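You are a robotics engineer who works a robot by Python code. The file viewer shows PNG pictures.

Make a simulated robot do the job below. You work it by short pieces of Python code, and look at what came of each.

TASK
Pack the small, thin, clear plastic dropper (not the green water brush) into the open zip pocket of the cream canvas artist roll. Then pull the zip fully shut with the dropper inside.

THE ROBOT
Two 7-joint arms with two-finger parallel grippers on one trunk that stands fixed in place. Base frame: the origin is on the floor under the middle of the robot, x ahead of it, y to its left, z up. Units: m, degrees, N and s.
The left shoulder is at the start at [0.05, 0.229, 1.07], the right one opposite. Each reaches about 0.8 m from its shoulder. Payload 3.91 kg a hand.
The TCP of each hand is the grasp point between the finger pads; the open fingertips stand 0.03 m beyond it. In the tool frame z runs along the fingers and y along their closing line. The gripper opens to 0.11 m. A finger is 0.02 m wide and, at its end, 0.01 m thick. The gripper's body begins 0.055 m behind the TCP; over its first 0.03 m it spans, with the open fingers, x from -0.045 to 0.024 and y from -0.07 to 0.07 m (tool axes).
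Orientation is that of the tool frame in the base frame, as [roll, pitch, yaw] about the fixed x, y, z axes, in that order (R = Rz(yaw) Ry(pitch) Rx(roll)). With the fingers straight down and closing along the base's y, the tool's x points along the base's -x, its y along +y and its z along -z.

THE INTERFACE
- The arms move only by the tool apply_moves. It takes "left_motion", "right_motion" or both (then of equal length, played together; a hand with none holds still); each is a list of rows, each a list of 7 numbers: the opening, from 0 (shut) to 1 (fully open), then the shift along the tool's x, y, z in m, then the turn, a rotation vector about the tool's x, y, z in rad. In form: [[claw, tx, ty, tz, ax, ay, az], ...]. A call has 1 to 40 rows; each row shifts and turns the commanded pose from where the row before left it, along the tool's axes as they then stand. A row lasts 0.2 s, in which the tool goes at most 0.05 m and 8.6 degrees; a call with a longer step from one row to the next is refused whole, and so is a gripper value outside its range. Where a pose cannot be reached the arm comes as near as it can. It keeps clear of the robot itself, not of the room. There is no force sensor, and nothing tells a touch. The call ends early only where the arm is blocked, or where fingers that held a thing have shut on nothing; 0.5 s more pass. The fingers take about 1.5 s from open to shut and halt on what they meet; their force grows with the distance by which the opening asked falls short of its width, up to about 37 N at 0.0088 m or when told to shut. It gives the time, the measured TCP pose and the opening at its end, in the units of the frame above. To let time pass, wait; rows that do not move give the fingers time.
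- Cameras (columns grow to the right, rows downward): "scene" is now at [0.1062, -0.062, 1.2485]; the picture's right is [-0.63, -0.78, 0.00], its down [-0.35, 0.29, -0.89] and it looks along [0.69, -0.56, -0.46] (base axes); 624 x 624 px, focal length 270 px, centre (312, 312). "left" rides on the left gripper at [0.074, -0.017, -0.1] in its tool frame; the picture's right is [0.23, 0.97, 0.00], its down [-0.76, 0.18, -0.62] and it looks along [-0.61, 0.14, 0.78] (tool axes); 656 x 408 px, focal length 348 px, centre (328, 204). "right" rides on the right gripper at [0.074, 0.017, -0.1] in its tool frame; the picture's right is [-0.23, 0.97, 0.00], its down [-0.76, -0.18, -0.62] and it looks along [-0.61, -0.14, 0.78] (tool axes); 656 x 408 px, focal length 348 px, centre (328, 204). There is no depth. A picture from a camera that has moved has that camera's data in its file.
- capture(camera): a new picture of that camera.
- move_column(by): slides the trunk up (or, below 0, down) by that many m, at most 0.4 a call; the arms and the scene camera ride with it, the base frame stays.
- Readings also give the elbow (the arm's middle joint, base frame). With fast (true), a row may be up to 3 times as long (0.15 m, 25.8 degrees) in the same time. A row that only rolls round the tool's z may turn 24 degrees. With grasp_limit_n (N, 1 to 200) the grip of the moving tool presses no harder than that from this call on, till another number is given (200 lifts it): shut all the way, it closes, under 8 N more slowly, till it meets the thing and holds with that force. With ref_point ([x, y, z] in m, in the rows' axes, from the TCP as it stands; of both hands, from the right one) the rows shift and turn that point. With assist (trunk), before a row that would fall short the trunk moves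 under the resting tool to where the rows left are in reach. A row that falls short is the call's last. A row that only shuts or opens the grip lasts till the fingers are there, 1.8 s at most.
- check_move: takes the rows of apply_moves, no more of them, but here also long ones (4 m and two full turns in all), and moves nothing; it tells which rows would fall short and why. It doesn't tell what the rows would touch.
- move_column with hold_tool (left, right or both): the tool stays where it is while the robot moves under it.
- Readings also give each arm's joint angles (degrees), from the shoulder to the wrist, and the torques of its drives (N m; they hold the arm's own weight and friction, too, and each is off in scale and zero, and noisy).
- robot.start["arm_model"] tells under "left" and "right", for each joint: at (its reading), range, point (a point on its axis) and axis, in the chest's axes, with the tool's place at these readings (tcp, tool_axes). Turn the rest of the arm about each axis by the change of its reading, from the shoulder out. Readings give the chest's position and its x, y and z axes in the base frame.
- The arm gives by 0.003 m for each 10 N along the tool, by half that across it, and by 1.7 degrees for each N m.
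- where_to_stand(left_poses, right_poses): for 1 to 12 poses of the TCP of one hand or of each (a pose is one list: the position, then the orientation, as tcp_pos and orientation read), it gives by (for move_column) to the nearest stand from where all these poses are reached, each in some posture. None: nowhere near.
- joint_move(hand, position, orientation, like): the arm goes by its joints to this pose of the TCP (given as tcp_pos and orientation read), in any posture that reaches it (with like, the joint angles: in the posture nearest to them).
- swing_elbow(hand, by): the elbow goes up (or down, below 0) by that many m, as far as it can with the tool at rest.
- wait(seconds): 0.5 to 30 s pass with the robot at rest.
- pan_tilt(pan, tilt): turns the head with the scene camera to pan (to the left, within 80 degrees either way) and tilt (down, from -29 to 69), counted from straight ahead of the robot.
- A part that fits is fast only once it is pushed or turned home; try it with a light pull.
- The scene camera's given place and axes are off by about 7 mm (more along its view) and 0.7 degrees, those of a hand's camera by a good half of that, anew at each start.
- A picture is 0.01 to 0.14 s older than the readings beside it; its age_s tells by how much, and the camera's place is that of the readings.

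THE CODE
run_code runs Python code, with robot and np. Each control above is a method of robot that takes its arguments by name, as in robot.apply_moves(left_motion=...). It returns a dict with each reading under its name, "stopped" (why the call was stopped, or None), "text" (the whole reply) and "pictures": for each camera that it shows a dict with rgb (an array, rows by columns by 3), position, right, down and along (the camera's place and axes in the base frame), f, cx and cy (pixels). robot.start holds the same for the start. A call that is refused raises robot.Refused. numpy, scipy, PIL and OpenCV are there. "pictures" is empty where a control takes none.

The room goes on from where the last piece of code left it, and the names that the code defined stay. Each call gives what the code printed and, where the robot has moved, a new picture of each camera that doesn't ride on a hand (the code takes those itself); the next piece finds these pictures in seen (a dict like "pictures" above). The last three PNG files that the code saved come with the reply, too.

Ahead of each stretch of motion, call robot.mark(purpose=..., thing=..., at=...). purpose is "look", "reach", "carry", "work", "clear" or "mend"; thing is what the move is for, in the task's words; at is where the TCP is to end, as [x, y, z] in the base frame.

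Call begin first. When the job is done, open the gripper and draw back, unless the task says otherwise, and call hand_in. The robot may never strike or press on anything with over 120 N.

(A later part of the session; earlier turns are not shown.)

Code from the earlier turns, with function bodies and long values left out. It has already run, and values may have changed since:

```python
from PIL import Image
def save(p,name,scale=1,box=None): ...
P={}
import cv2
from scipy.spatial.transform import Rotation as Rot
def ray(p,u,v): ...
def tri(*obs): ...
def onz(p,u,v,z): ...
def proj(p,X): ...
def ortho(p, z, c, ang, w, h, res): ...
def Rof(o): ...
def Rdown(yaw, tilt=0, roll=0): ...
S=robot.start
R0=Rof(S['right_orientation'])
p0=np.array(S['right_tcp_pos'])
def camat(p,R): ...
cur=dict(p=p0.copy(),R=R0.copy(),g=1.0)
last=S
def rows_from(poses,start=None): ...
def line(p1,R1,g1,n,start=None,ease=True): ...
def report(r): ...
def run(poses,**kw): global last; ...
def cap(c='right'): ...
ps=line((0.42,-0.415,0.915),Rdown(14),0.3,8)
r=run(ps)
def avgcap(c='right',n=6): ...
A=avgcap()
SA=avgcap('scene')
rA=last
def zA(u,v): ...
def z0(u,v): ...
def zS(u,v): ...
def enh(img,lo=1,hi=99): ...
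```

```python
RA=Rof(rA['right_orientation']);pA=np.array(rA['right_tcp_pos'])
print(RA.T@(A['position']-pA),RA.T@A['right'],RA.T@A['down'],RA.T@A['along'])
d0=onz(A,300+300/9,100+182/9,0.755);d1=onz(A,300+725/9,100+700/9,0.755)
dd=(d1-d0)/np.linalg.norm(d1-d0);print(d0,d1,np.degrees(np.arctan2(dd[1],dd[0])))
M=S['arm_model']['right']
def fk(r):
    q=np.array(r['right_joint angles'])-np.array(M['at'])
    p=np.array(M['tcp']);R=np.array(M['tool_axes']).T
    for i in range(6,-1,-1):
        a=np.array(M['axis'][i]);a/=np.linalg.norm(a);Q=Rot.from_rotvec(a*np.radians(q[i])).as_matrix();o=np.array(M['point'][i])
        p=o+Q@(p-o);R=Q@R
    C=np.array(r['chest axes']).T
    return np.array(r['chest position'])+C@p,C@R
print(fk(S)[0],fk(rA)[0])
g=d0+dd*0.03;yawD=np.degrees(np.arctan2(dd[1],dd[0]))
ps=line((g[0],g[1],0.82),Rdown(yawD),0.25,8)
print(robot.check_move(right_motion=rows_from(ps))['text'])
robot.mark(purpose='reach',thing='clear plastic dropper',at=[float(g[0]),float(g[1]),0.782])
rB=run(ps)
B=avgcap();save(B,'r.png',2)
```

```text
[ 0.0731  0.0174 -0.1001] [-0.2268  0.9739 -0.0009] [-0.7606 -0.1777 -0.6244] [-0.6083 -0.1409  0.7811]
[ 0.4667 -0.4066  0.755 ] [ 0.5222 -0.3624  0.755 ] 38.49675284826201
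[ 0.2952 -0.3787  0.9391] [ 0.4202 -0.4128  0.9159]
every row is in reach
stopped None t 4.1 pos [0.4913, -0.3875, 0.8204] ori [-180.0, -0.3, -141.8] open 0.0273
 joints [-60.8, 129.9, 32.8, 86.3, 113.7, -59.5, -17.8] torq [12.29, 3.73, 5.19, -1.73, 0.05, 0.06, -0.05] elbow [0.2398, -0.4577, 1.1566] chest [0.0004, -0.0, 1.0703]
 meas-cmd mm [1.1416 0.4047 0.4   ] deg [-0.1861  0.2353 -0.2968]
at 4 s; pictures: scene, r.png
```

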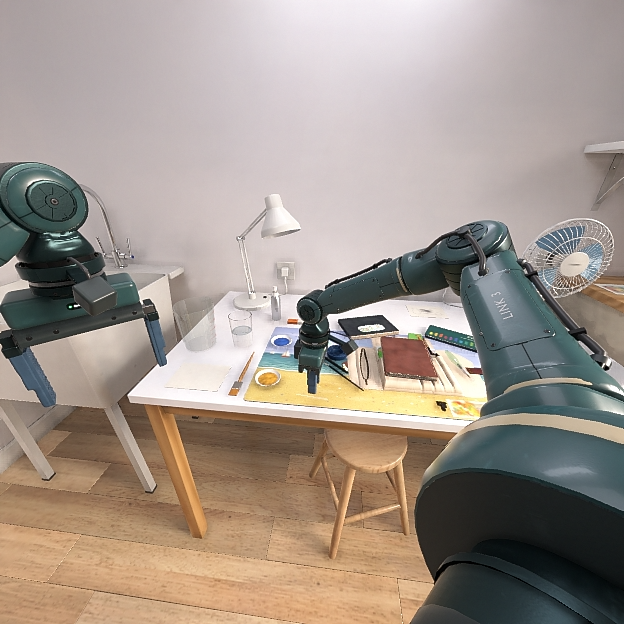

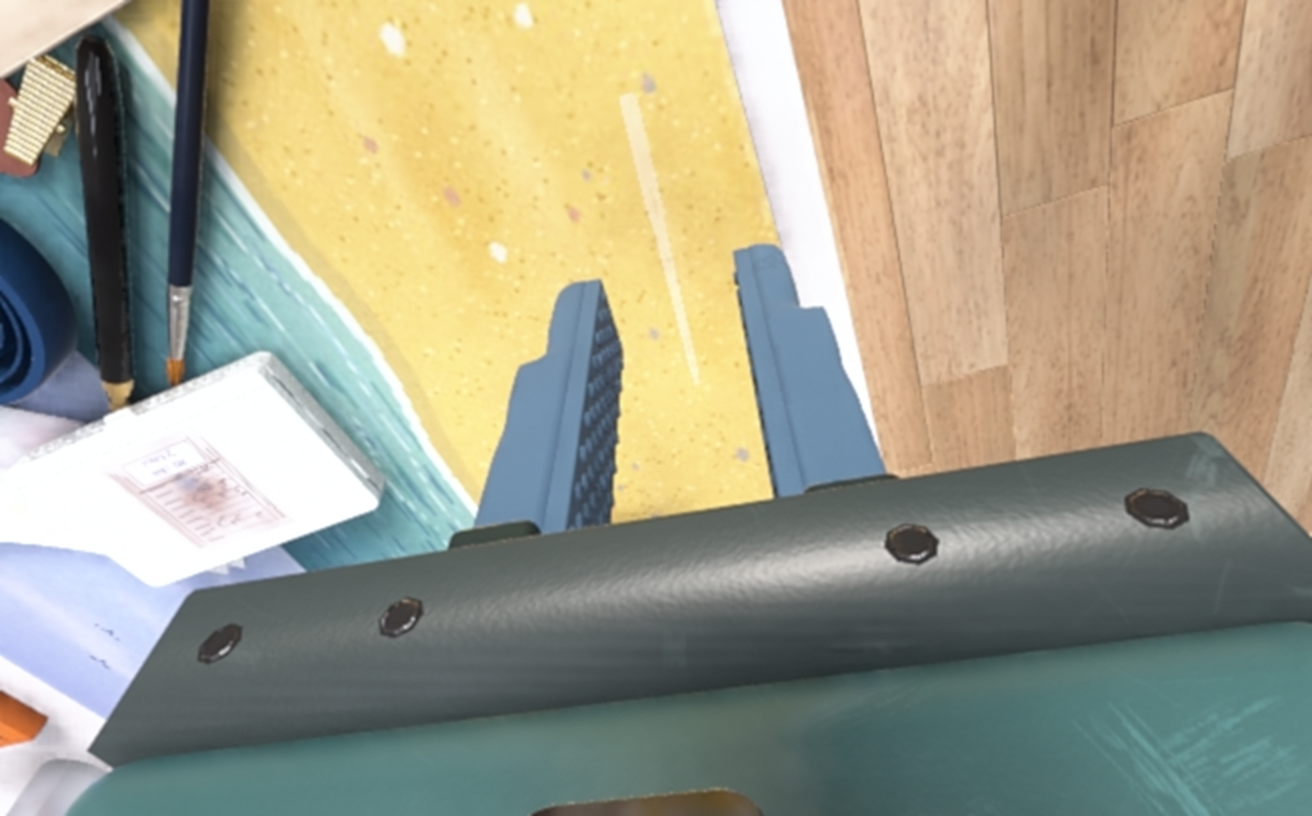

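```python
from PIL import ImageDraw
def tile(items,name,scale=10,half=(32,36)):
    ims=[]
    for p,u,v in items:
        box=(u-half[0],v-half[1],u+half[0],v+half[1])
        im=Image.fromarray(p['rgb']).crop(box).resize((2*half[0]*scale,2*half[1]*scale),Image.BICUBIC)
        d=ImageDraw.Draw(im)
        for x in range(box[0],box[2]):
            if x%10==0:
                d.text(((x-box[0])*scale+2,0),str(x),fill=(255,0,0))
                for y in range(box[1],box[3]):
                    if y%10==0:
                        X,Y=(x-box[0])*scale,(y-box[1])*scale
                        d.line((X-4,Y,X+4,Y),fill=(255,0,0));d.line((X,Y-4,X,Y+4),fill=(255,0,0))
        for y in range(box[1],box[3]):
            if y%10==0: d.text((0,(y-box[1])*scale+2),str(y),fill=(255,0,0))
        ims.append(im)
    o=Image.new('RGB',(sum(i.width for i in ims),ims[0].height));x=0
    for i in ims: o.paste(i,(x,0));x+=i.width
    o.save(name)
tile([(P['right'],210,180),(P['right'],480,125)],'t0.png')
tile([(B,295,165),(B,380,150)],'t1.png')
nom=dict(position=np.array([0.074,0.017,-0.1]),right=np.array([-0.228,0.9736,0]),down=np.array([-0.7605,-0.178,-0.6245]),along=np.array([-0.608,-0.1425,0.781]),f=347.7,cx=328,cy=204)
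for w in [0.11,0.0273]:
    print(proj(nom,np.array([[x,s*w/2,0.03] for s in (-1,1) for x in (0.01,-0.01)])))
RB=Rof(rB['right_orientation']);pB=np.array(rB['right_tcp_pos'])
print(RB.T@(B['position']-pB),RB.T@B['right'],RB.T@B['down'],RB.T@B['along'])
```

```text
[[199.9337 158.555 ]
 [219.231  194.4205]
 [460.8433 102.8601]
 [460.6404 147.1465]]
[[291.3863 139.0332]
 [304.3234 177.7573]
 [355.9564 125.2497]
 [364.0931 166.0529]]
[ 0.0737  0.0185 -0.1   ] [-0.2284  0.9736 -0.0001] [-0.7601 -0.1782 -0.6249] [-0.6084 -0.1426  0.7807]
at 4 s; pictures: t0.png, t1.png
```

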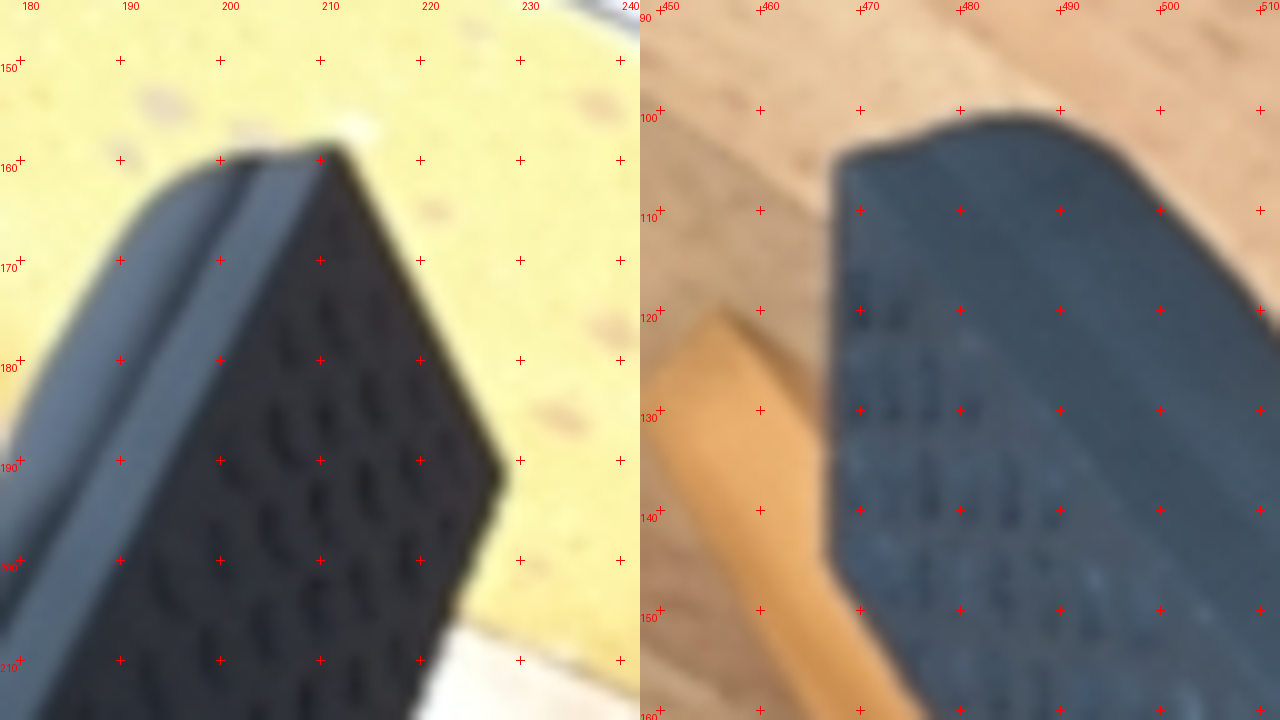

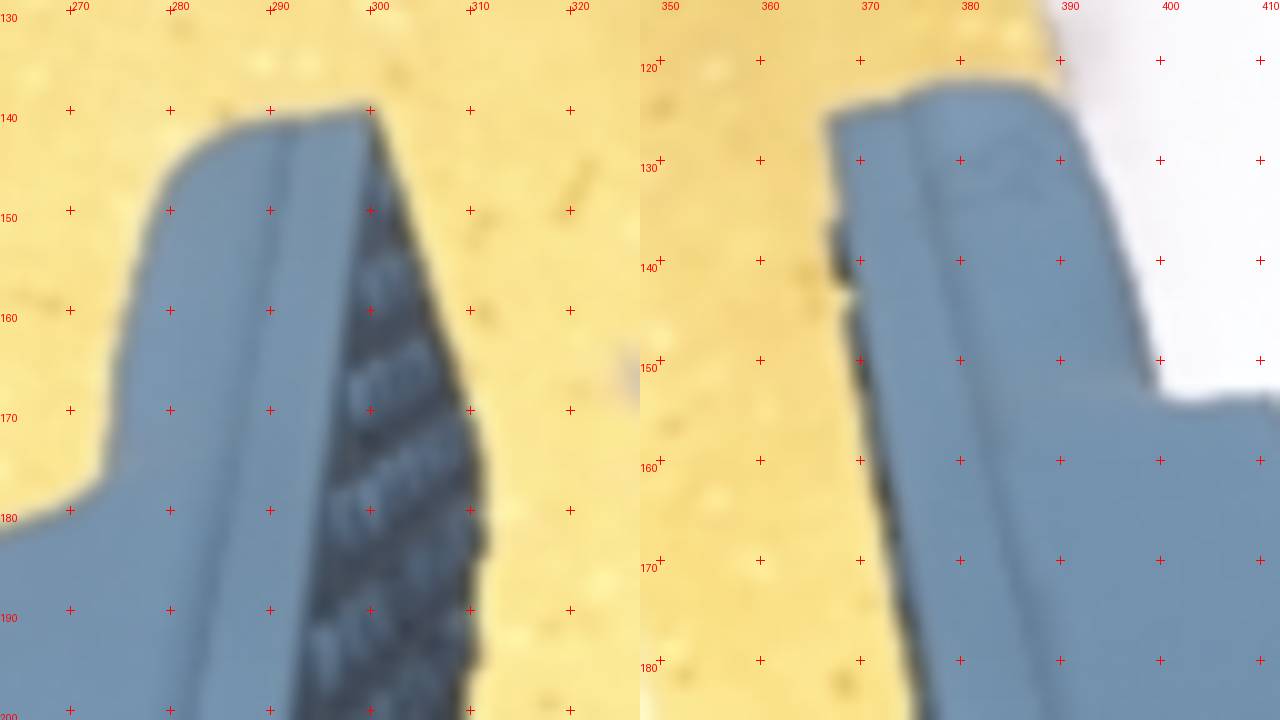

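```python
from scipy.optimize import least_squares
Cn=np.stack([nom['right'],nom['down'],nom['along']],1);U,_,Vt=np.linalg.svd(Cn);Cn=U@Vt
views={'0':(P['right'],S),'A':(A,rA),'B':(B,rB)}
def toolpose(k):
    pic,r=views[k]
    Cw=np.stack([pic['right'],pic['down'],pic['along']],1);U,_,Vt=np.linalg.svd(Cw);Cw=U@Vt
    R1=Cw@Cn.T;p1=pic['position']-R1@nom['position']
    R2=Rof(r['right_orientation']);p2=np.array(r['right_tcp_pos'])
    p3,R3=fk(r)
    return p1,R1,p2,R2,p3,R3
for k in views:
    p1,R1,p2,R2,p3,R3=toolpose(k);print(k,p1,p2,p3,np.degrees(Rot.from_matrix(R2@R1.T).as_rotvec()),np.degrees(Rot.from_matrix(R3@R1.T).as_rotvec()))
def match(pa,pb,z,centres,res=0.0004,win=0.03,srch=0.006):
    out=[]
    for c in centres:
        a=ortho(pa,z,c,0,win+2*srch,win+2*srch,res)[...,2].astype(np.float32);b=ortho(pb,z,c,0,win,win,res)[...,2].astype(np.float32)
        f=lambda x:cv2.GaussianBlur(x,(0,0),1.5)-cv2.GaussianBlur(x,(0,0),8)
        m=cv2.matchTemplate(f(a),f(b),cv2.TM_CCOEFF_NORMED);_,mx,_,(x,y)=cv2.minMaxLoc(m)
        if mx<0.7 or x in(0,m.shape[1]-1) or y in(0,m.shape[0]-1): continue
        dx=0.5*(m[y,x-1]-m[y,x+1])/(m[y,x-1]-2*m[y,x]+m[y,x+1]);dy=0.5*(m[y-1,x]-m[y+1,x])/(m[y-1,x]-2*m[y,x]+m[y+1,x])
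        sx=(x+dx-(a.shape[1]-b.shape[1])/2)*res;sy=(y+dy-(a.shape[0]-b.shape[0])/2)*res
        Xa=np.array([c[0]-sy,c[1]-sx,z]);Xb=np.array([c[0],c[1],z])
        out.append((proj(pa,Xa),proj(pb,Xb),mx,sx,sy))
    return out
cs=[onz(B,u,v,0.753)[:2] for u in range(150,350,25) for v in range(40,140,25) if u>110+v*0.6]
mAB=match(A,B,0.753,cs);m0B=match(P['right'],B,0.753,cs)
cs=[onz(A,u,v,0.753)[:2] for u,v in [(170,25),(200,25),(230,25),(250,30),(215,50),(245,55),(270,60),(250,85),(275,85),(300,90),(260,110),(285,110),(310,115),(335,125),(330,150)]]
m0A=match(P['right'],A,0.753,cs)
for m in (mAB,m0B,m0A): print(len(m),np.array([(x[2],x[3]*1000,x[4]*1000) for x in m]).round(2).tolist())
```

```text
0 [ 0.2953 -0.3784  0.9403] [ 0.2945 -0.3798  0.9391] [ 0.2952 -0.3787  0.9391] [0.1028 0.0048 0.1417] [ 0.1064 -0.0312  0.0926]
A [ 0.4204 -0.4119  0.9163] [ 0.4197 -0.4127  0.9162] [ 0.4202 -0.4128  0.9159] [-0.0565 -0.0052 -0.0714] [ 0.0454 -0.0315 -0.1552]
B [ 0.4906 -0.3861  0.8205] [ 0.4913 -0.3875  0.8204] [ 0.4913 -0.3867  0.8206] [-0.0187  0.0234  0.0184] [ 0.0755 -0.0968 -0.1291]
10 [[0.71, 0.09, -3.46], [0.88, -0.09, -3.84], [0.79, -0.26, -4.03], [0.92, -0.01, -4.52], [0.96, -0.14, -3.76], [0.94, -0.21, -3.86], [0.88, -0.42, -4.3], [0.95, -0.12, -3.77], [0.96, -0.12, -3.93], [0.96, -0.7, -4.42]]
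14 [[0.82, 2.8, -4.23], [0.84, 2.59, -3.61], [0.8, 1.84, -4.58], [0.86, 2.09, -3.74], [0.77, 1.95, -4.05], [0.71, 1.97, -4.19], [0.83, 2.14, -4.17], [0.86, 1.98, -4.71], [0.88, 2.15, -4.13], [0.85, 1.84, -4.63], [0.76, 1.88, -4.71], [0.88, 2.14, -4.11], [0.88, 1.89, -4.69], [0.9, 1.29, -5.21]]
12 [[0.87, 2.0, 0.85], [0.8, 1.95, 0.87], [0.9, 1.99, 0.64], [0.89, 1.97, 0.57], [0.8, 2.29, 0.45], [0.92, 1.91, 0.4], [0.92, 1.81, 0.51], [0.9, 1.97, 0.34], [0.93, 1.79, 0.28], [0.95, 1.84, 0.25], [0.93, 2.1, -0.43], [0.88, 2.08, -0.25]]
at 4 s; pictures: none, as the robot has not moved
```

```python
cs=[onz(B,u,v,0.0)[:2] for u in range(450,620,40) for v in range(40,180,35)]
fAB=match(A,B,0.0,cs,res=0.002,win=0.16,srch=0.03);f0B=match(P['right'],B,0.0,cs,res=0.002,win=0.16,srch=0.03)
cs=[onz(A,u,v,0.0)[:2] for u in range(420,620,40) for v in range(35,100,30)]
f0A=match(P['right'],A,0.0,cs,res=0.002,win=0.16,srch=0.03)
for m in (fAB,f0B,f0A): print(len(m),np.array([(x[2],x[3]*1000,x[4]*1000) for x in m]).round(1).tolist())
pairs=[('A','B',mAB,'m'),('0','B',m0B,'m'),('0','A',m0A,'m'),('A','B',fAB,'f'),('0','B',f0B,'f'),('0','A',f0A,'f')]
fing=[(0.11,-1,1,212.3,158.0),(0.11,-1,-1,228.8,191.7),(0.11,1,1,467.3,104.7),(0.11,1,-1,466.2,145.2),(0.0274,-1,1,300.6,139.2),(0.0274,1,1,366.4,125.5)]
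def bundle(verbose=True):
    keys=list(views);base={}
    for k in keys:
        p1,R1,p2,R2,p3,R3=toolpose(k)
        base[k]=((p2*2+p3)/3,Rot.from_matrix([R1,R2]).mean().as_matrix())
    def unpack(x):
        C=Rot.from_rotvec(x[3:6]).as_matrix()@Cn;c=nom['position']+x[:3]
        mount=dict(position=c,right=C[:,0],down=C[:,1],along=C[:,2],f=347.7,cx=328,cy=204)
        cams={};tp={}
        for i,k in enumerate(keys):
            e=x[10+6*i:16+6*i];p=base[k][0]+e[:3];R=Rot.from_rotvec(e[3:]).as_matrix()@base[k][1]
            cams[k]=dict(position=p+R@c,right=R@C[:,0],down=R@C[:,1],along=R@C[:,2],f=347.7,cx=328,cy=204,rgb=views[k][0]['rgb']);tp[k]=(p,R)
        return mount,cams,tp
    def res(x):
        mount,cams,_=unpack(x);o=[x[:3]/0.003,x[3:6]/np.radians(0.35),[(x[7]-0.0095)/0.001,x[8]/0.001,x[9]/0.0004]]
        for i in range(len(keys)):
            e=x[10+6*i:16+6*i];o+=[e[:3]/0.0004,e[3:]/np.radians(0.07)]
        for w,s,sx,u,v in fing: o.append((proj(mount,np.array([sx*x[7],s*(w/2+x[8]),0.03+x[9]]))-[u,v])/0.4)
        for a,b,m,t in pairs:
            for ua,ub,*_ in m:
                e=(proj(cams[a],onz(cams[b],*ub,x[6] if t=='m' else 0))-ua)/0.4
                o.append(e/np.sqrt(np.sqrt(1+e@e/2)))
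        return np.concatenate(o)
    x0=np.zeros(10+6*len(keys));x0[6]=0.753;x0[7]=0.0095
    s=least_squares(res,x0,x_scale=1e-3);sd=np.sqrt(np.diag(np.linalg.inv(s.jac.T@s.jac)))
    if verbose: print('cost',s.cost,len(s.fun));print('x',s.x[:10]*1000);print('sd',sd[:10]*1000);print(s.x[10:].reshape(-1,6)*1000)
    return unpack(s.x)+(s.x,)
mount,cams,tp,xb=bundle()
tile([(B,315,60),(B,345,175)],'t0.png')
zm=xb[6]
Image.fromarray(ortho(cams['B'],zm+0.003,tp['B'][0][:2],yawD,0.08,0.13,0.000125)).save('o1.png')
```

```text
4 [[0.7, 1.3, -5.5], [1.0, 2.2, -6.3], [0.9, 2.7, -6.8], [0.9, 1.5, -7.1]]
4 [[0.8, 5.6, -7.4], [0.8, 6.7, -6.8], [0.8, 6.8, -8.8], [0.9, 7.5, -7.1]]
9 [[1.0, 5.1, 0.8], [1.0, 5.2, 0.8], [1.0, 5.2, 0.6], [0.9, 5.4, 0.7], [1.0, 5.5, 0.3], [1.0, 6.0, -0.2], [1.0, 6.3, -0.2], [0.9, 5.1, -1.1], [1.0, 6.8, -0.5]]
cost 18.848036609227815 145
x [  2.2387  -3.2455  -5.343    1.5612   6.8108  -2.2537 753.4872   9.5414
   0.64     0.0963]
sd [0.3618 0.3697 0.6304 1.9898 1.901  1.5543 1.1624 0.0914 0.1597 0.3962]
[[ 0.1817  0.222   0.1182  0.1282 -0.9654  0.9514]
 [-0.228  -0.4062 -0.032  -0.1925  1.3447 -0.0638]
 [ 0.0463  0.1843 -0.0897 -0.4041 -0.4699 -0.6839]]
at 4 s; pictures: t0.png, o1.png
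```

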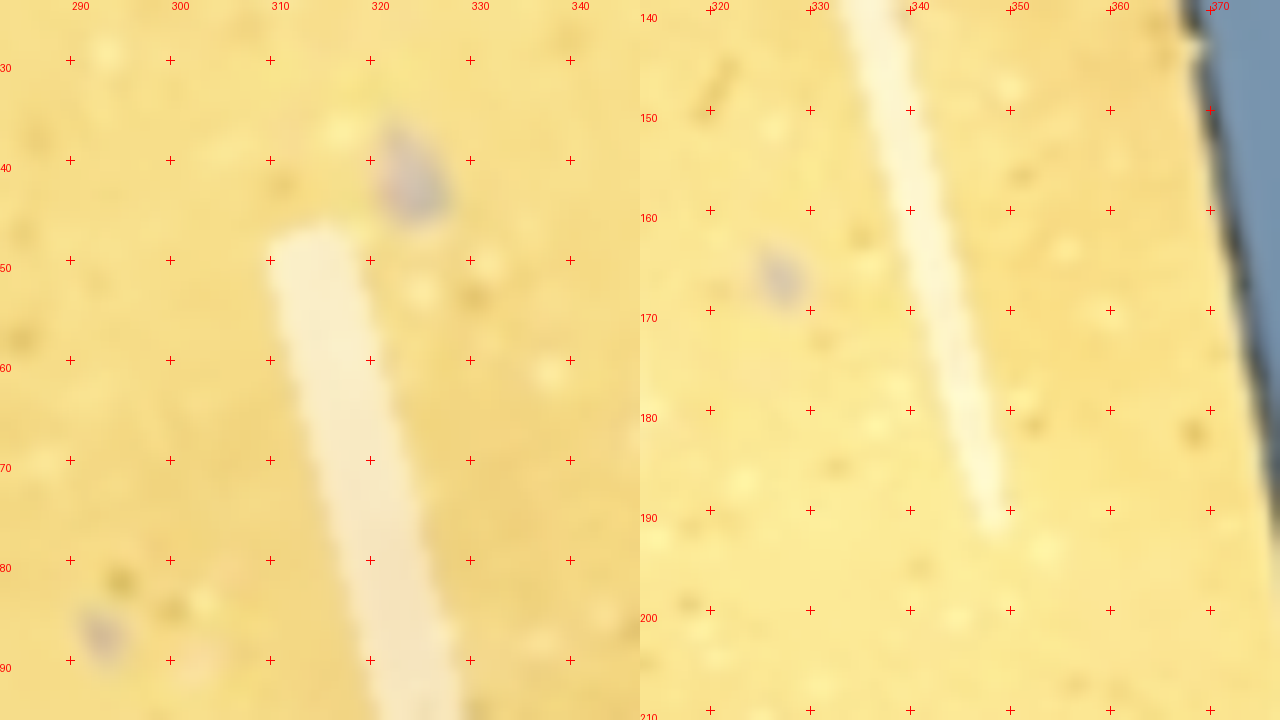

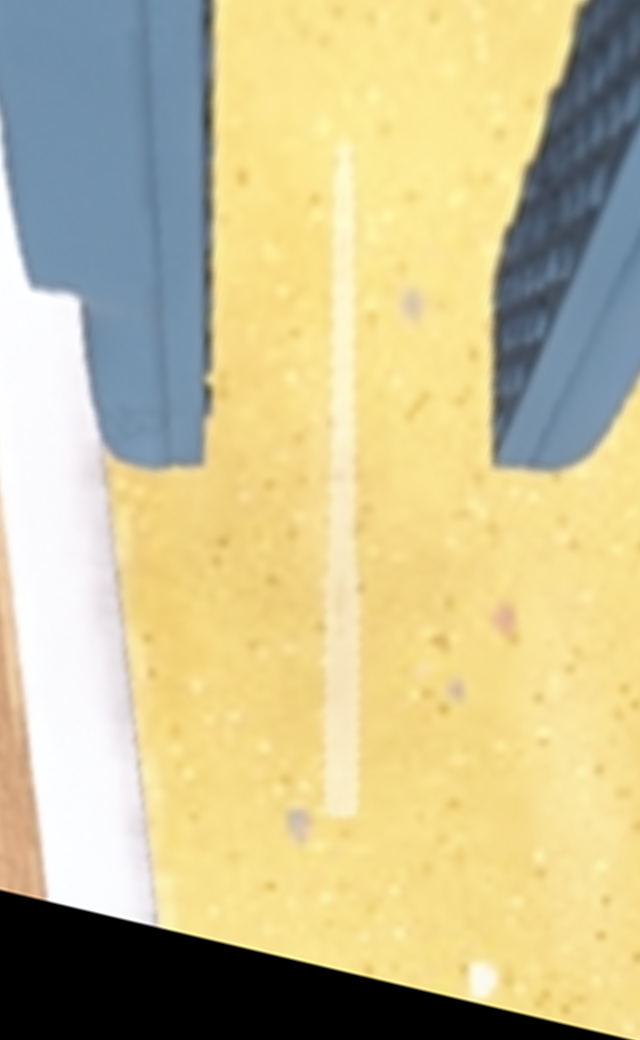

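```python
d0=onz(cams['B'],313.5,47.5,zm+0.002);d1=onz(cams['B'],348.7,192,zm+0.002)
dd=(d1-d0)/np.linalg.norm(d1-d0);yawD=np.degrees(np.arctan2(dd[1],dd[0]));print(d0,d1,yawD,np.linalg.norm(d1-d0))
g=d0+dd*0.024
off=tp['B'][0]-cur['p'];print('off',off)
tgt=np.array([g[0],g[1],0.7838])
robot.mark(purpose='reach',thing='clear plastic dropper',at=tgt.tolist())
rC=run(line(tgt-off,Rdown(yawD+0.2),0.17,5))
print(tgt)
C=avgcap();save(C,'r.png',2)
views['C']=(C,rC)
cs=[onz(C,u,v,0.753)[:2] for u,v in [(120,70),(150,70),(180,70),(210,70),(240,70),(270,70),(300,50),(330,50),(150,100),(180,100),(210,100),(240,100),(270,95),(180,130),(210,130),(235,130),(200,160),(220,170)]]
mBC=match(B,C,0.753,cs);mAC=match(A,C,0.753,cs,srch=0.008);m0C=match(P['right'],C,0.753,cs,srch=0.008)
print(len(mBC),len(mAC),len(m0C))
pairs+=[('B','C',mBC,'m'),('A','C',mAC,'m'),('0','C',m0C,'m')]
mount,cams,tp,xb=bundle()
print(tp['C'][0])
```

```text
[ 0.4644 -0.412   0.7555] [ 0.5307 -0.3597  0.7555] 38.264913454311056 0.08445668748452077
off [0.0012 0.0008 0.0004]
stopped None t 5.5 pos [0.4819, -0.3977, 0.7836] ori [179.9, -0.3, -141.8] open 0.0203
 joints [-64.2, 130.0, 29.9, 85.6, 113.8, -53.9, -19.2] torq [12.77, 3.19, 4.76, -1.68, -0.05, 0.02, 0.03] elbow [0.2422, -0.4596, 1.1463] chest [0.0004, 0.0001, 1.0702]
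 meas-cmd mm [-0.1253  0.2836  0.1925] deg [-0.1076  0.2973 -0.2652]
[ 0.4832 -0.3971  0.7838]
7 8 10
cost 25.078760381723058 201
x [  2.0915  -3.2687  -5.4773   1.4198   8.0496  -2.3036 753.0414   9.5388
   0.6503   0.0919]
sd [0.3426 0.3322 0.6223 1.7847 1.6724 1.4827 0.9567 0.0912 0.1594 0.3961]
[[ 0.1133  0.229   0.093  -0.1999 -0.8766  0.8774]
 [-0.3196 -0.3986 -0.1324 -0.3188  1.3681  0.1568]
 [-0.2403  0.1529 -0.2661  0.0775  0.0174 -1.0302]
 [ 0.4466  0.0167  0.3083 -0.0959 -0.2783  0.1922]]
[ 0.4828 -0.3977  0.784 ]
at 5 s; pictures: scene, r.png
```

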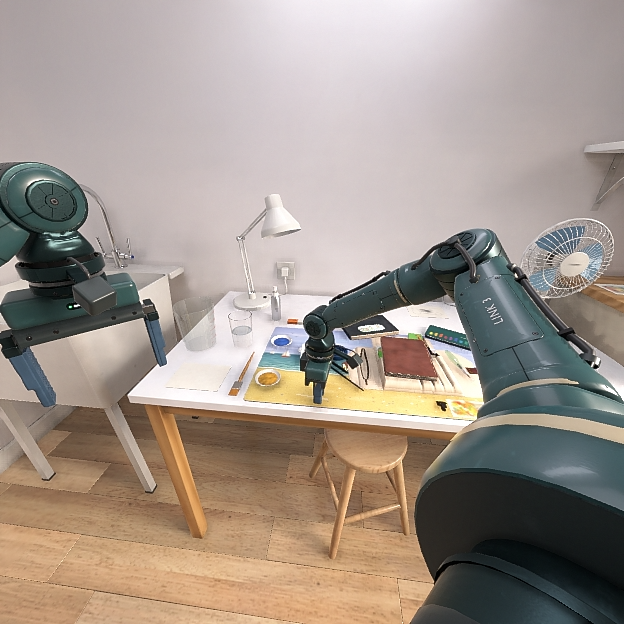

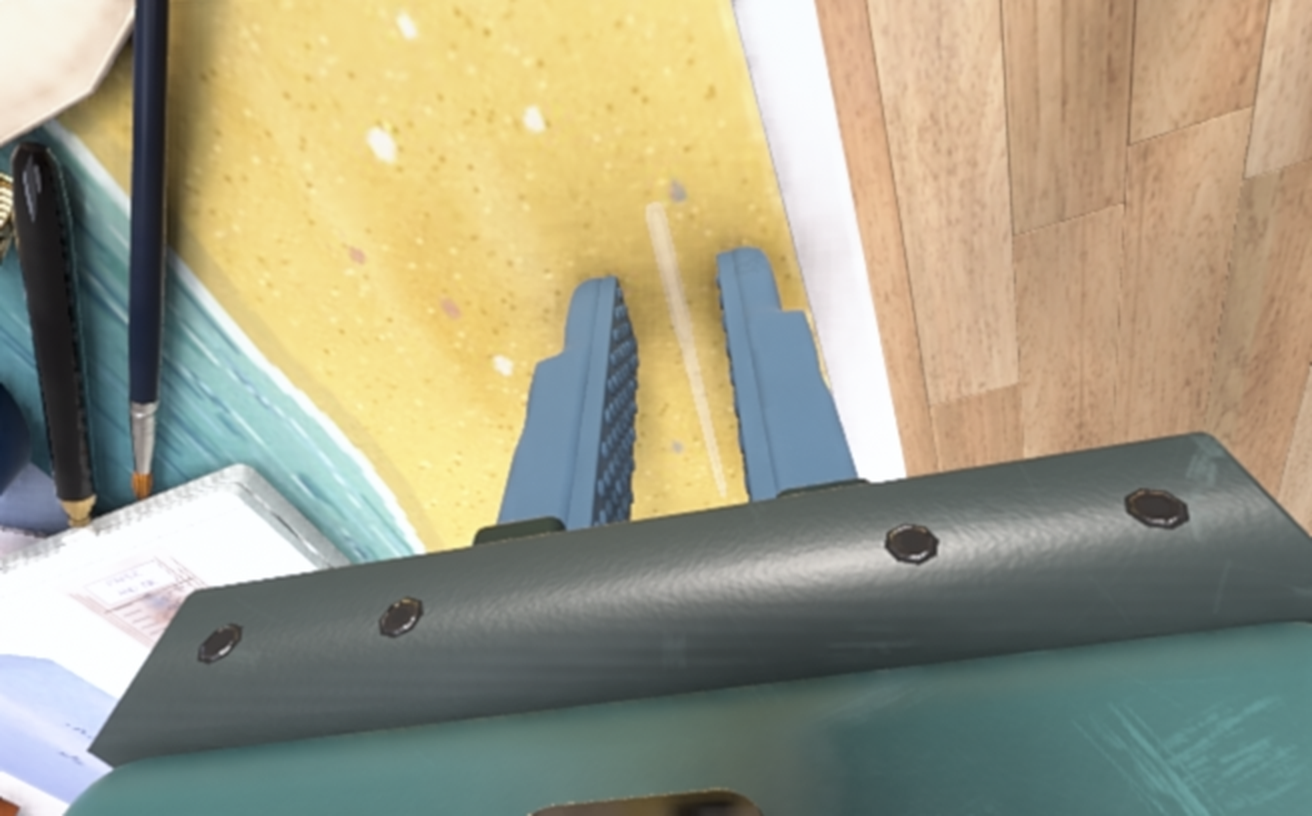

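```python
robot.mark(purpose='reach',thing='clear plastic dropper',at=[0.4828,-0.3977,0.783])
p1=cur['p']+[0,0,-0.0009]
rD=run([(p1,cur['R'],0.17),(p1,cur['R'],0.0)],grasp_limit_n=10)
D=avgcap();save(D,'r.png',5,(230,80,450,270))
```

```text
stopped None t 6.8 pos [0.482, -0.3973, 0.7835] ori [179.9, -0.2, -141.7] open 0.0028
 joints [-64.2, 130.1, 29.9, 85.7, 113.7, -53.8, -19.1] torq [11.68, 3.62, 4.93, -2.15, 0.04, 0.07, -0.01] elbow [0.2422, -0.4596, 1.1463] chest [0.0004, 0.0001, 1.0701]
 meas-cmd mm [-0.0253  0.6836  0.9925] deg [-0.0458  0.2189 -0.1651]
at 7 s; pictures: scene, r.png
```

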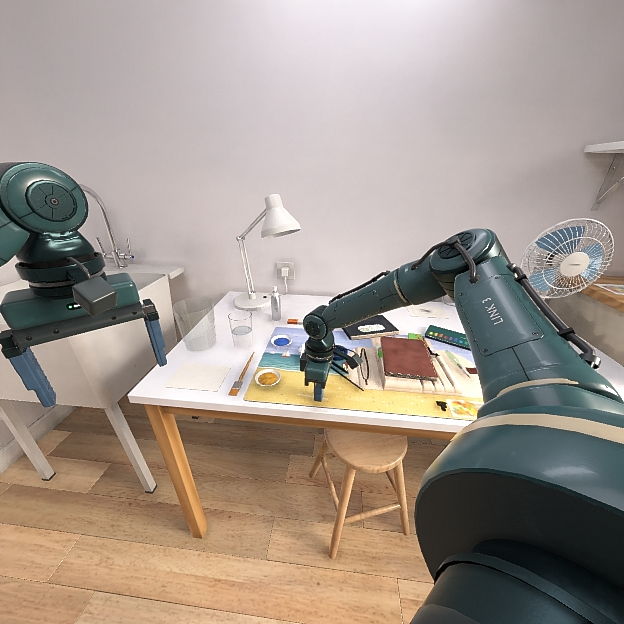

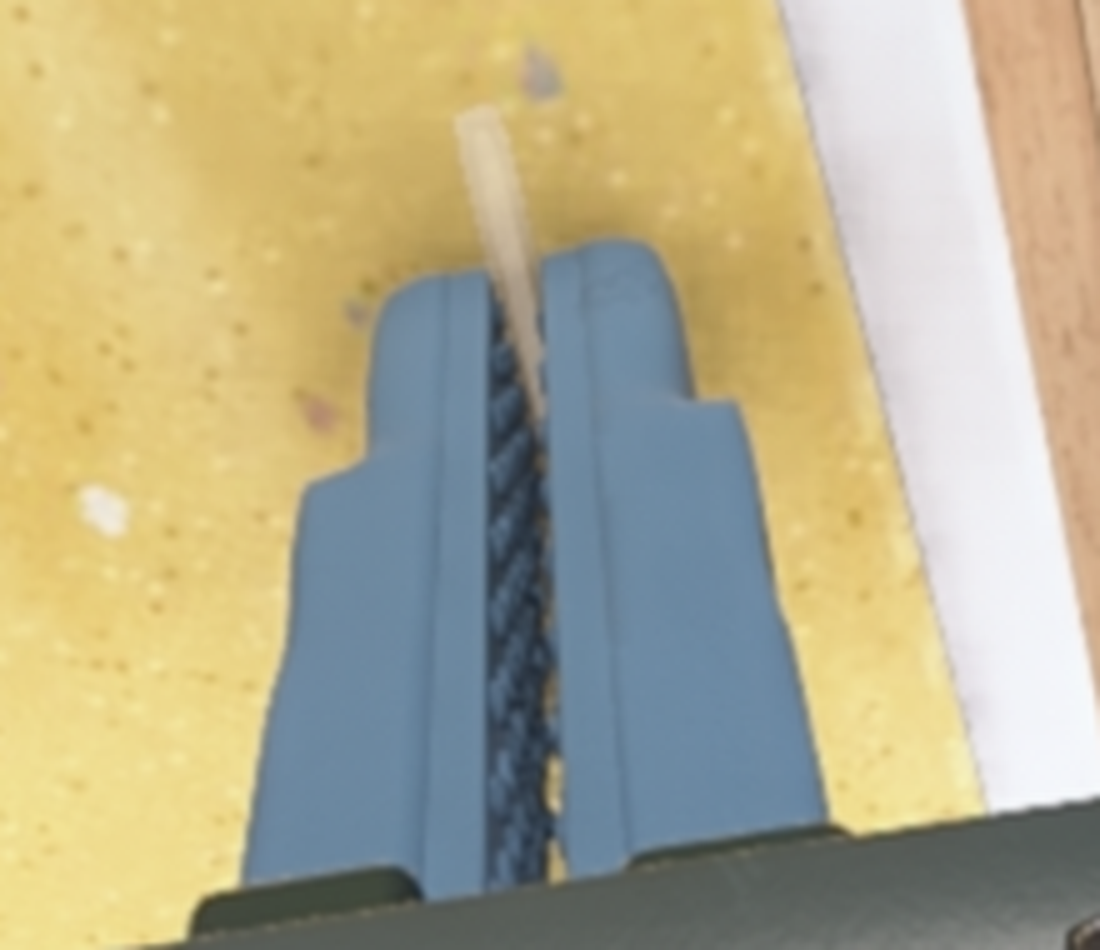

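```python
def zA(u,v): return (cams['A'],70+u/7,60+v/7)
def z0(u,v): return (cams['0'],180+u/10,200+v/10)
print('tabend',tri(zA(829,157),z0(535,195)))
print('tabroot',tri(zA(712,312),z0(445,335)))
zl=tri(zA(655,280),z0(388,313));zr=tri(zA(760,360),z0(497,357));print(zl,zr)
Z0=(zl[0]+zr[0])/2;Z1=onz(*zA(125,1025),Z0[2]);zd=(Z1-Z0)/np.linalg.norm(Z1-Z0);yawZ=np.degrees(np.arctan2(zd[1],zd[0]));print(Z0,Z1,yawZ,np.linalg.norm(Z1-Z0))
def bez(ctrl,R1,g1,n,r0=0.1,r1=1.0,start=None):
    from math import comb
    st=start or cur
    Pn=[st['p']]+[np.array(c,float) for c in ctrl];k=len(Pn)-1
    rv=Rot.from_matrix(st['R'].T@R1).as_rotvec();out=[]
    for i in range(1,n+1):
        t=i/n;s=0.5*t+0.5*(3*t*t-2*t**3)
        p=sum(comb(k,j)*(1-s)**(k-j)*s**j*Pn[j] for j in range(k+1))
        w=np.clip((t-r0)/(r1-r0),0,1);w=0.5*w+0.5*(3*w*w-2*w**3)
        out.append((p,st['R']@Rot.from_rotvec(rv*w).as_matrix(),st['g']+(g1-st['g'])*t))
    return out
h=Z0+zd*0.03;h[2]=0.825
ps=bez([cur['p']+[0,0,0.06],h+[0.005,0.05,0.025],h],Rdown(yawZ),0.0,17,r0=0.12)
print(robot.check_move(right_motion=rows_from(ps))['text'])
pl=Z0+zd*0.05
robot.mark(purpose='carry',thing='clear plastic dropper',at=[float(pl[0]),float(pl[1]),0.79])
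rE=run(ps)
E=avgcap();save(E,'r.png',2)
```

```text
tabend (array([ 0.4323, -0.52  ,  0.7634]), [0.0004, 0.0004])
tabroot (array([ 0.4496, -0.5374,  0.763 ]), [0.0, 0.0])
(array([ 0.447 , -0.5438,  0.7607]), [0.0, 0.0]) (array([ 0.4563, -0.5348,  0.7602]), [0.0, 0.0])
[ 0.4517 -0.5393  0.7604] [ 0.5538 -0.6455  0.7604] -46.14181770791993 0.14735765848005605
every row is in reach
stopped None t 10.7 pos [0.4722, -0.5601, 0.8237] ori [-180.0, 0.3, 133.9] open 0.003
 joints [-59.7, 122.9, 21.5, 63.8, 126.8, -62.4, 33.6] torq [11.89, 5.49, 4.02, -2.84, -0.03, 0.01, 0.03] elbow [0.2115, -0.4853, 1.1417] chest [0.0004, 0.0001, 1.0702]
 meas-cmd mm [-0.2704  0.7949 -1.3   ] deg [-0.2162 -0.2079  0.0418]
at 11 s; pictures: scene, r.png
```

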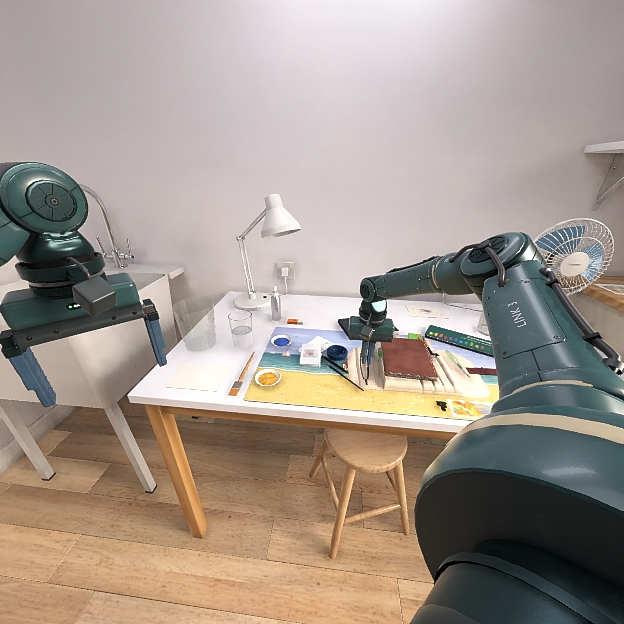

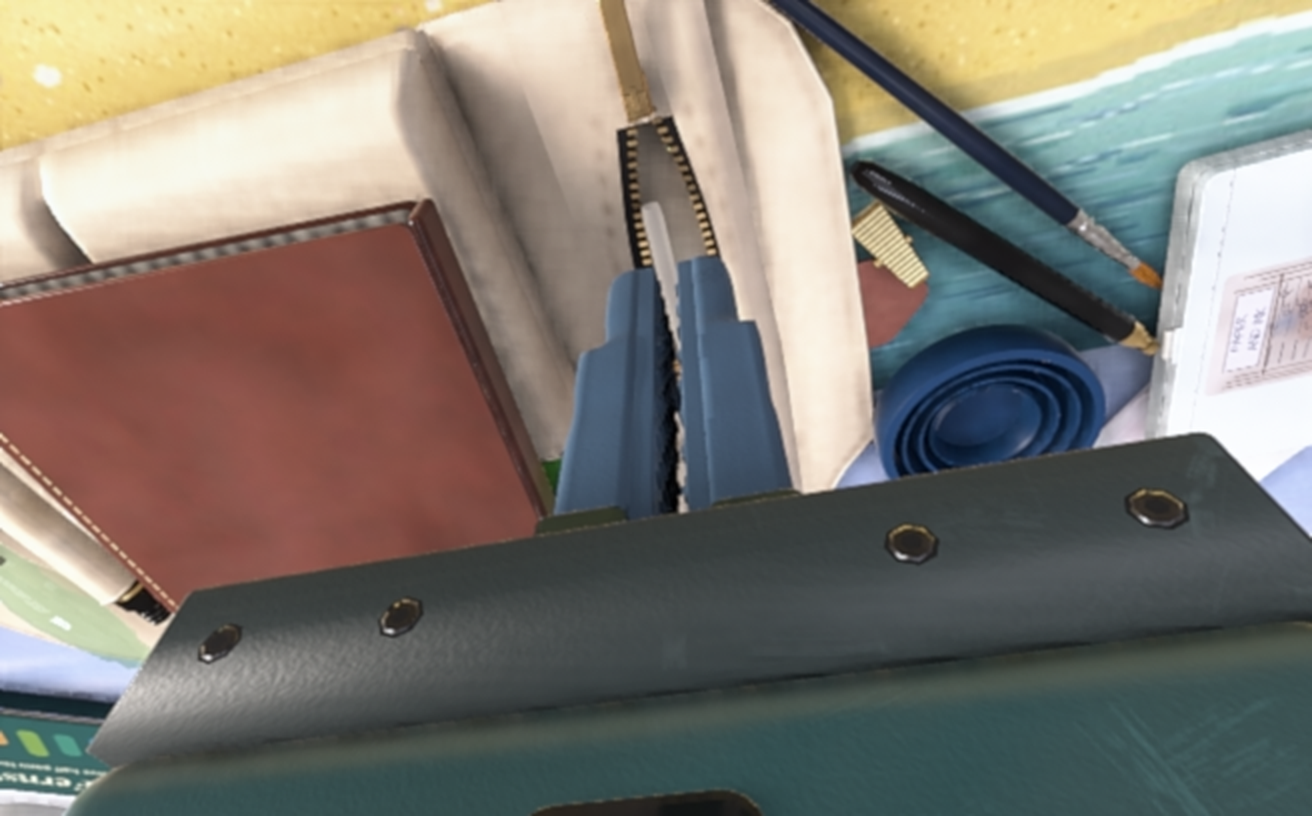

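```python
views['E']=(E,rE)
cs=[onz(E,u,v,0.753)[:2] for u,v in [(40,30),(70,22),(110,15),(490,25),(520,25),(550,20),(580,15)]]
mAE=match(A,E,0.753,cs,win=0.022,srch=0.01);m0E=match(P['right'],E,0.753,cs,win=0.022,srch=0.01);mBE=match(B,E,0.753,cs,win=0.022,srch=0.012);mCE=match(C,E,0.753,cs,win=0.022,srch=0.012)
for m in (mAE,m0E,mBE,mCE): print(len(m),np.array([(x[2],x[3]*1000,x[4]*1000) for x in m]).round(2).tolist())
pairs+=[('A','E',mAE,'m'),('0','E',m0E,'m'),('B','E',mBE,'m'),('C','E',mCE,'m')]
mount,cams,tp,xb=bundle()
tile([(E,325,50)],'t0.png',scale=11,half=(50,50))
tile([(A,172,105)],'t1.png',scale=16,half=(35,35))
```

```text
0 []
0 []
0 []
0 []
cost 25.0787603817219 207
x [  2.0915  -3.2687  -5.4773   1.4198   8.0496  -2.3036 753.0414   9.5388
   0.6503   0.0919]
sd [0.3426 0.3322 0.6223 1.7847 1.6724 1.4827 0.9567 0.0912 0.1594 0.3961]
[[ 0.1133  0.229   0.093  -0.1999 -0.8766  0.8774]
 [-0.3196 -0.3986 -0.1324 -0.3188  1.3681  0.1568]
 [-0.2403  0.1529 -0.2661  0.0775  0.0174 -1.0302]
 [ 0.4466  0.0167  0.3083 -0.0959 -0.2783  0.1922]
 [ 0.     -0.     -0.      0.     -0.     -0.    ]]
at 11 s; pictures: t0.png, t1.png
```

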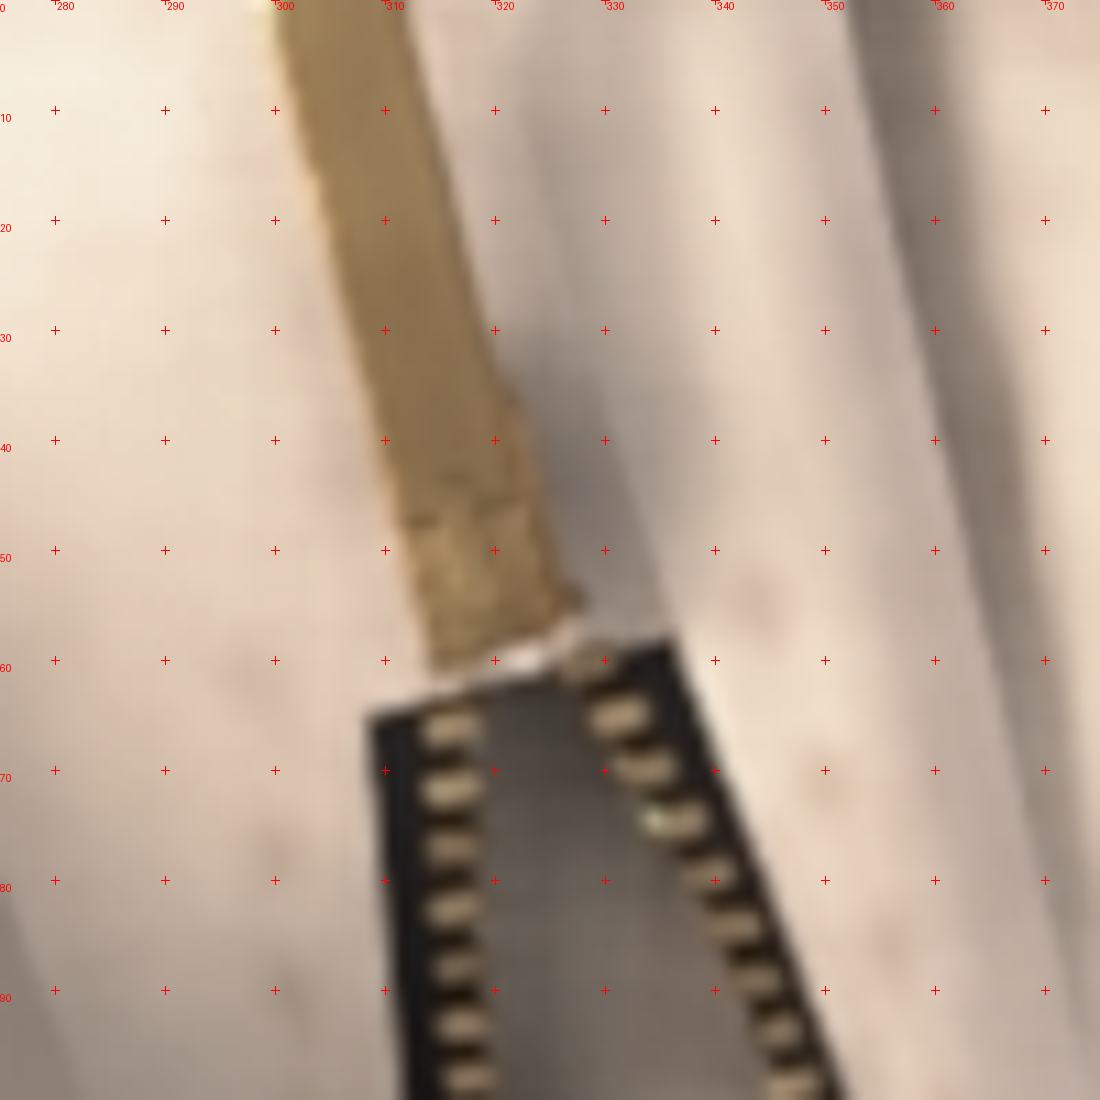

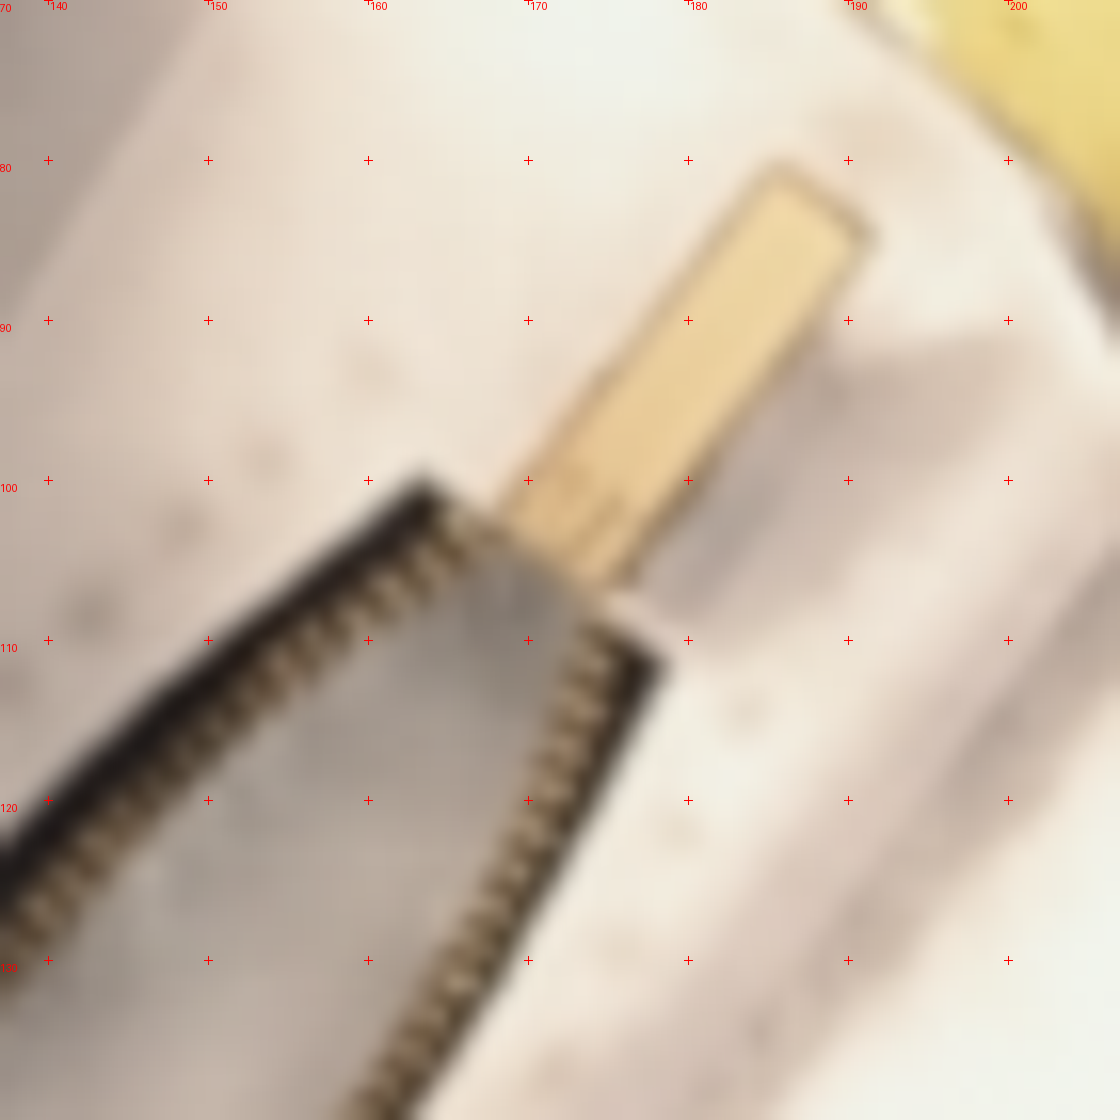

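```python
cE,cA,c0=cams['E'],cams['A'],cams['0']
print('zipL',tri((cE,308.2,65),(cA,163.4,99.3),z0(388,313)),tri((cE,308.2,65),(cA,163.4,99.3)))
print('zipR',tri((cE,336.2,57.7),(cA,179,111.3),z0(497,357)),tri((cE,336.2,57.7),(cA,179,111.3)))
print('st1',tri((cE,344,55),(cA,183.3,114.3)))
print('st2',tri((cE,350,71),(cA,179.3,121.8)))
print('st3',tri((cE,297.5,62),(cA,153.5,98.5)))
print('st4',tri((cE,301.5,91),(cA,142.5,108.3)))
print('tab front L',tri((cE,314,61.3),(cA,167.7,102.2)))
print('tab front R',tri((cE,325.7,58.5),(cA,174,107.7)))
print('dot',tri((cE,23.7,38),(c0,143,135.5)),tri((cE,23.7,38),(c0,108.5,144.3)))
print('dot',tri((cE,217,2),(cA,150,31.5)))
print('book corner',tri((cE,215,99.5),(cA,96,65.5)))
mid=(Z0+Z1)/2-zd*0.02
o=np.hstack([ortho(cams[k],0.760,mid[:2],yawZ,0.10,0.22,0.0002) for k in ['0','A','E']])
Image.fromarray(o).save('o1.png')
print(tp['E'][0],cur['p'])
```

```text
zipL (array([ 0.4466, -0.5435,  0.761 ]), [0.0002, 0.0003, 0.0001]) (array([ 0.4468, -0.5439,  0.7601]), [0.0002, 0.0002])
zipR (array([ 0.4563, -0.5343,  0.7604]), [0.0004, 0.0001, 0.0004]) (array([ 0.4564, -0.5342,  0.7601]), [0.0002, 0.0002])
st1 (array([ 0.4588, -0.5313,  0.7603]), [0.0002, 0.0002])
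st2 (array([ 0.465 , -0.5359,  0.7608]), [0.0002, 0.0002])
st3 (array([ 0.4398, -0.5411,  0.7779]), [0.0015, 0.0015])
st4 (array([ 0.4471, -0.5511,  0.7783]), [0.0015, 0.0015])
tab front L (array([ 0.4482, -0.5403,  0.7622]), [0.0001, 0.0001])
tab front R (array([ 0.4521, -0.5361,  0.7632]), [0.0, 0.0])
dot (array([ 0.3296, -0.5895,  0.7472]), [0.015, 0.015]) (array([ 0.3267, -0.6042,  0.7525]), [0.0003, 0.0003])
dot (array([ 0.4   , -0.5426,  0.7541]), [0.0002, 0.0002])
book corner (array([ 0.4163, -0.5732,  0.7792]), [0.0006, 0.0006])
[ 0.4725 -0.56    0.824 ] [ 0.4725 -0.5609  0.825 ]
at 11 s; pictures: o1.png
```

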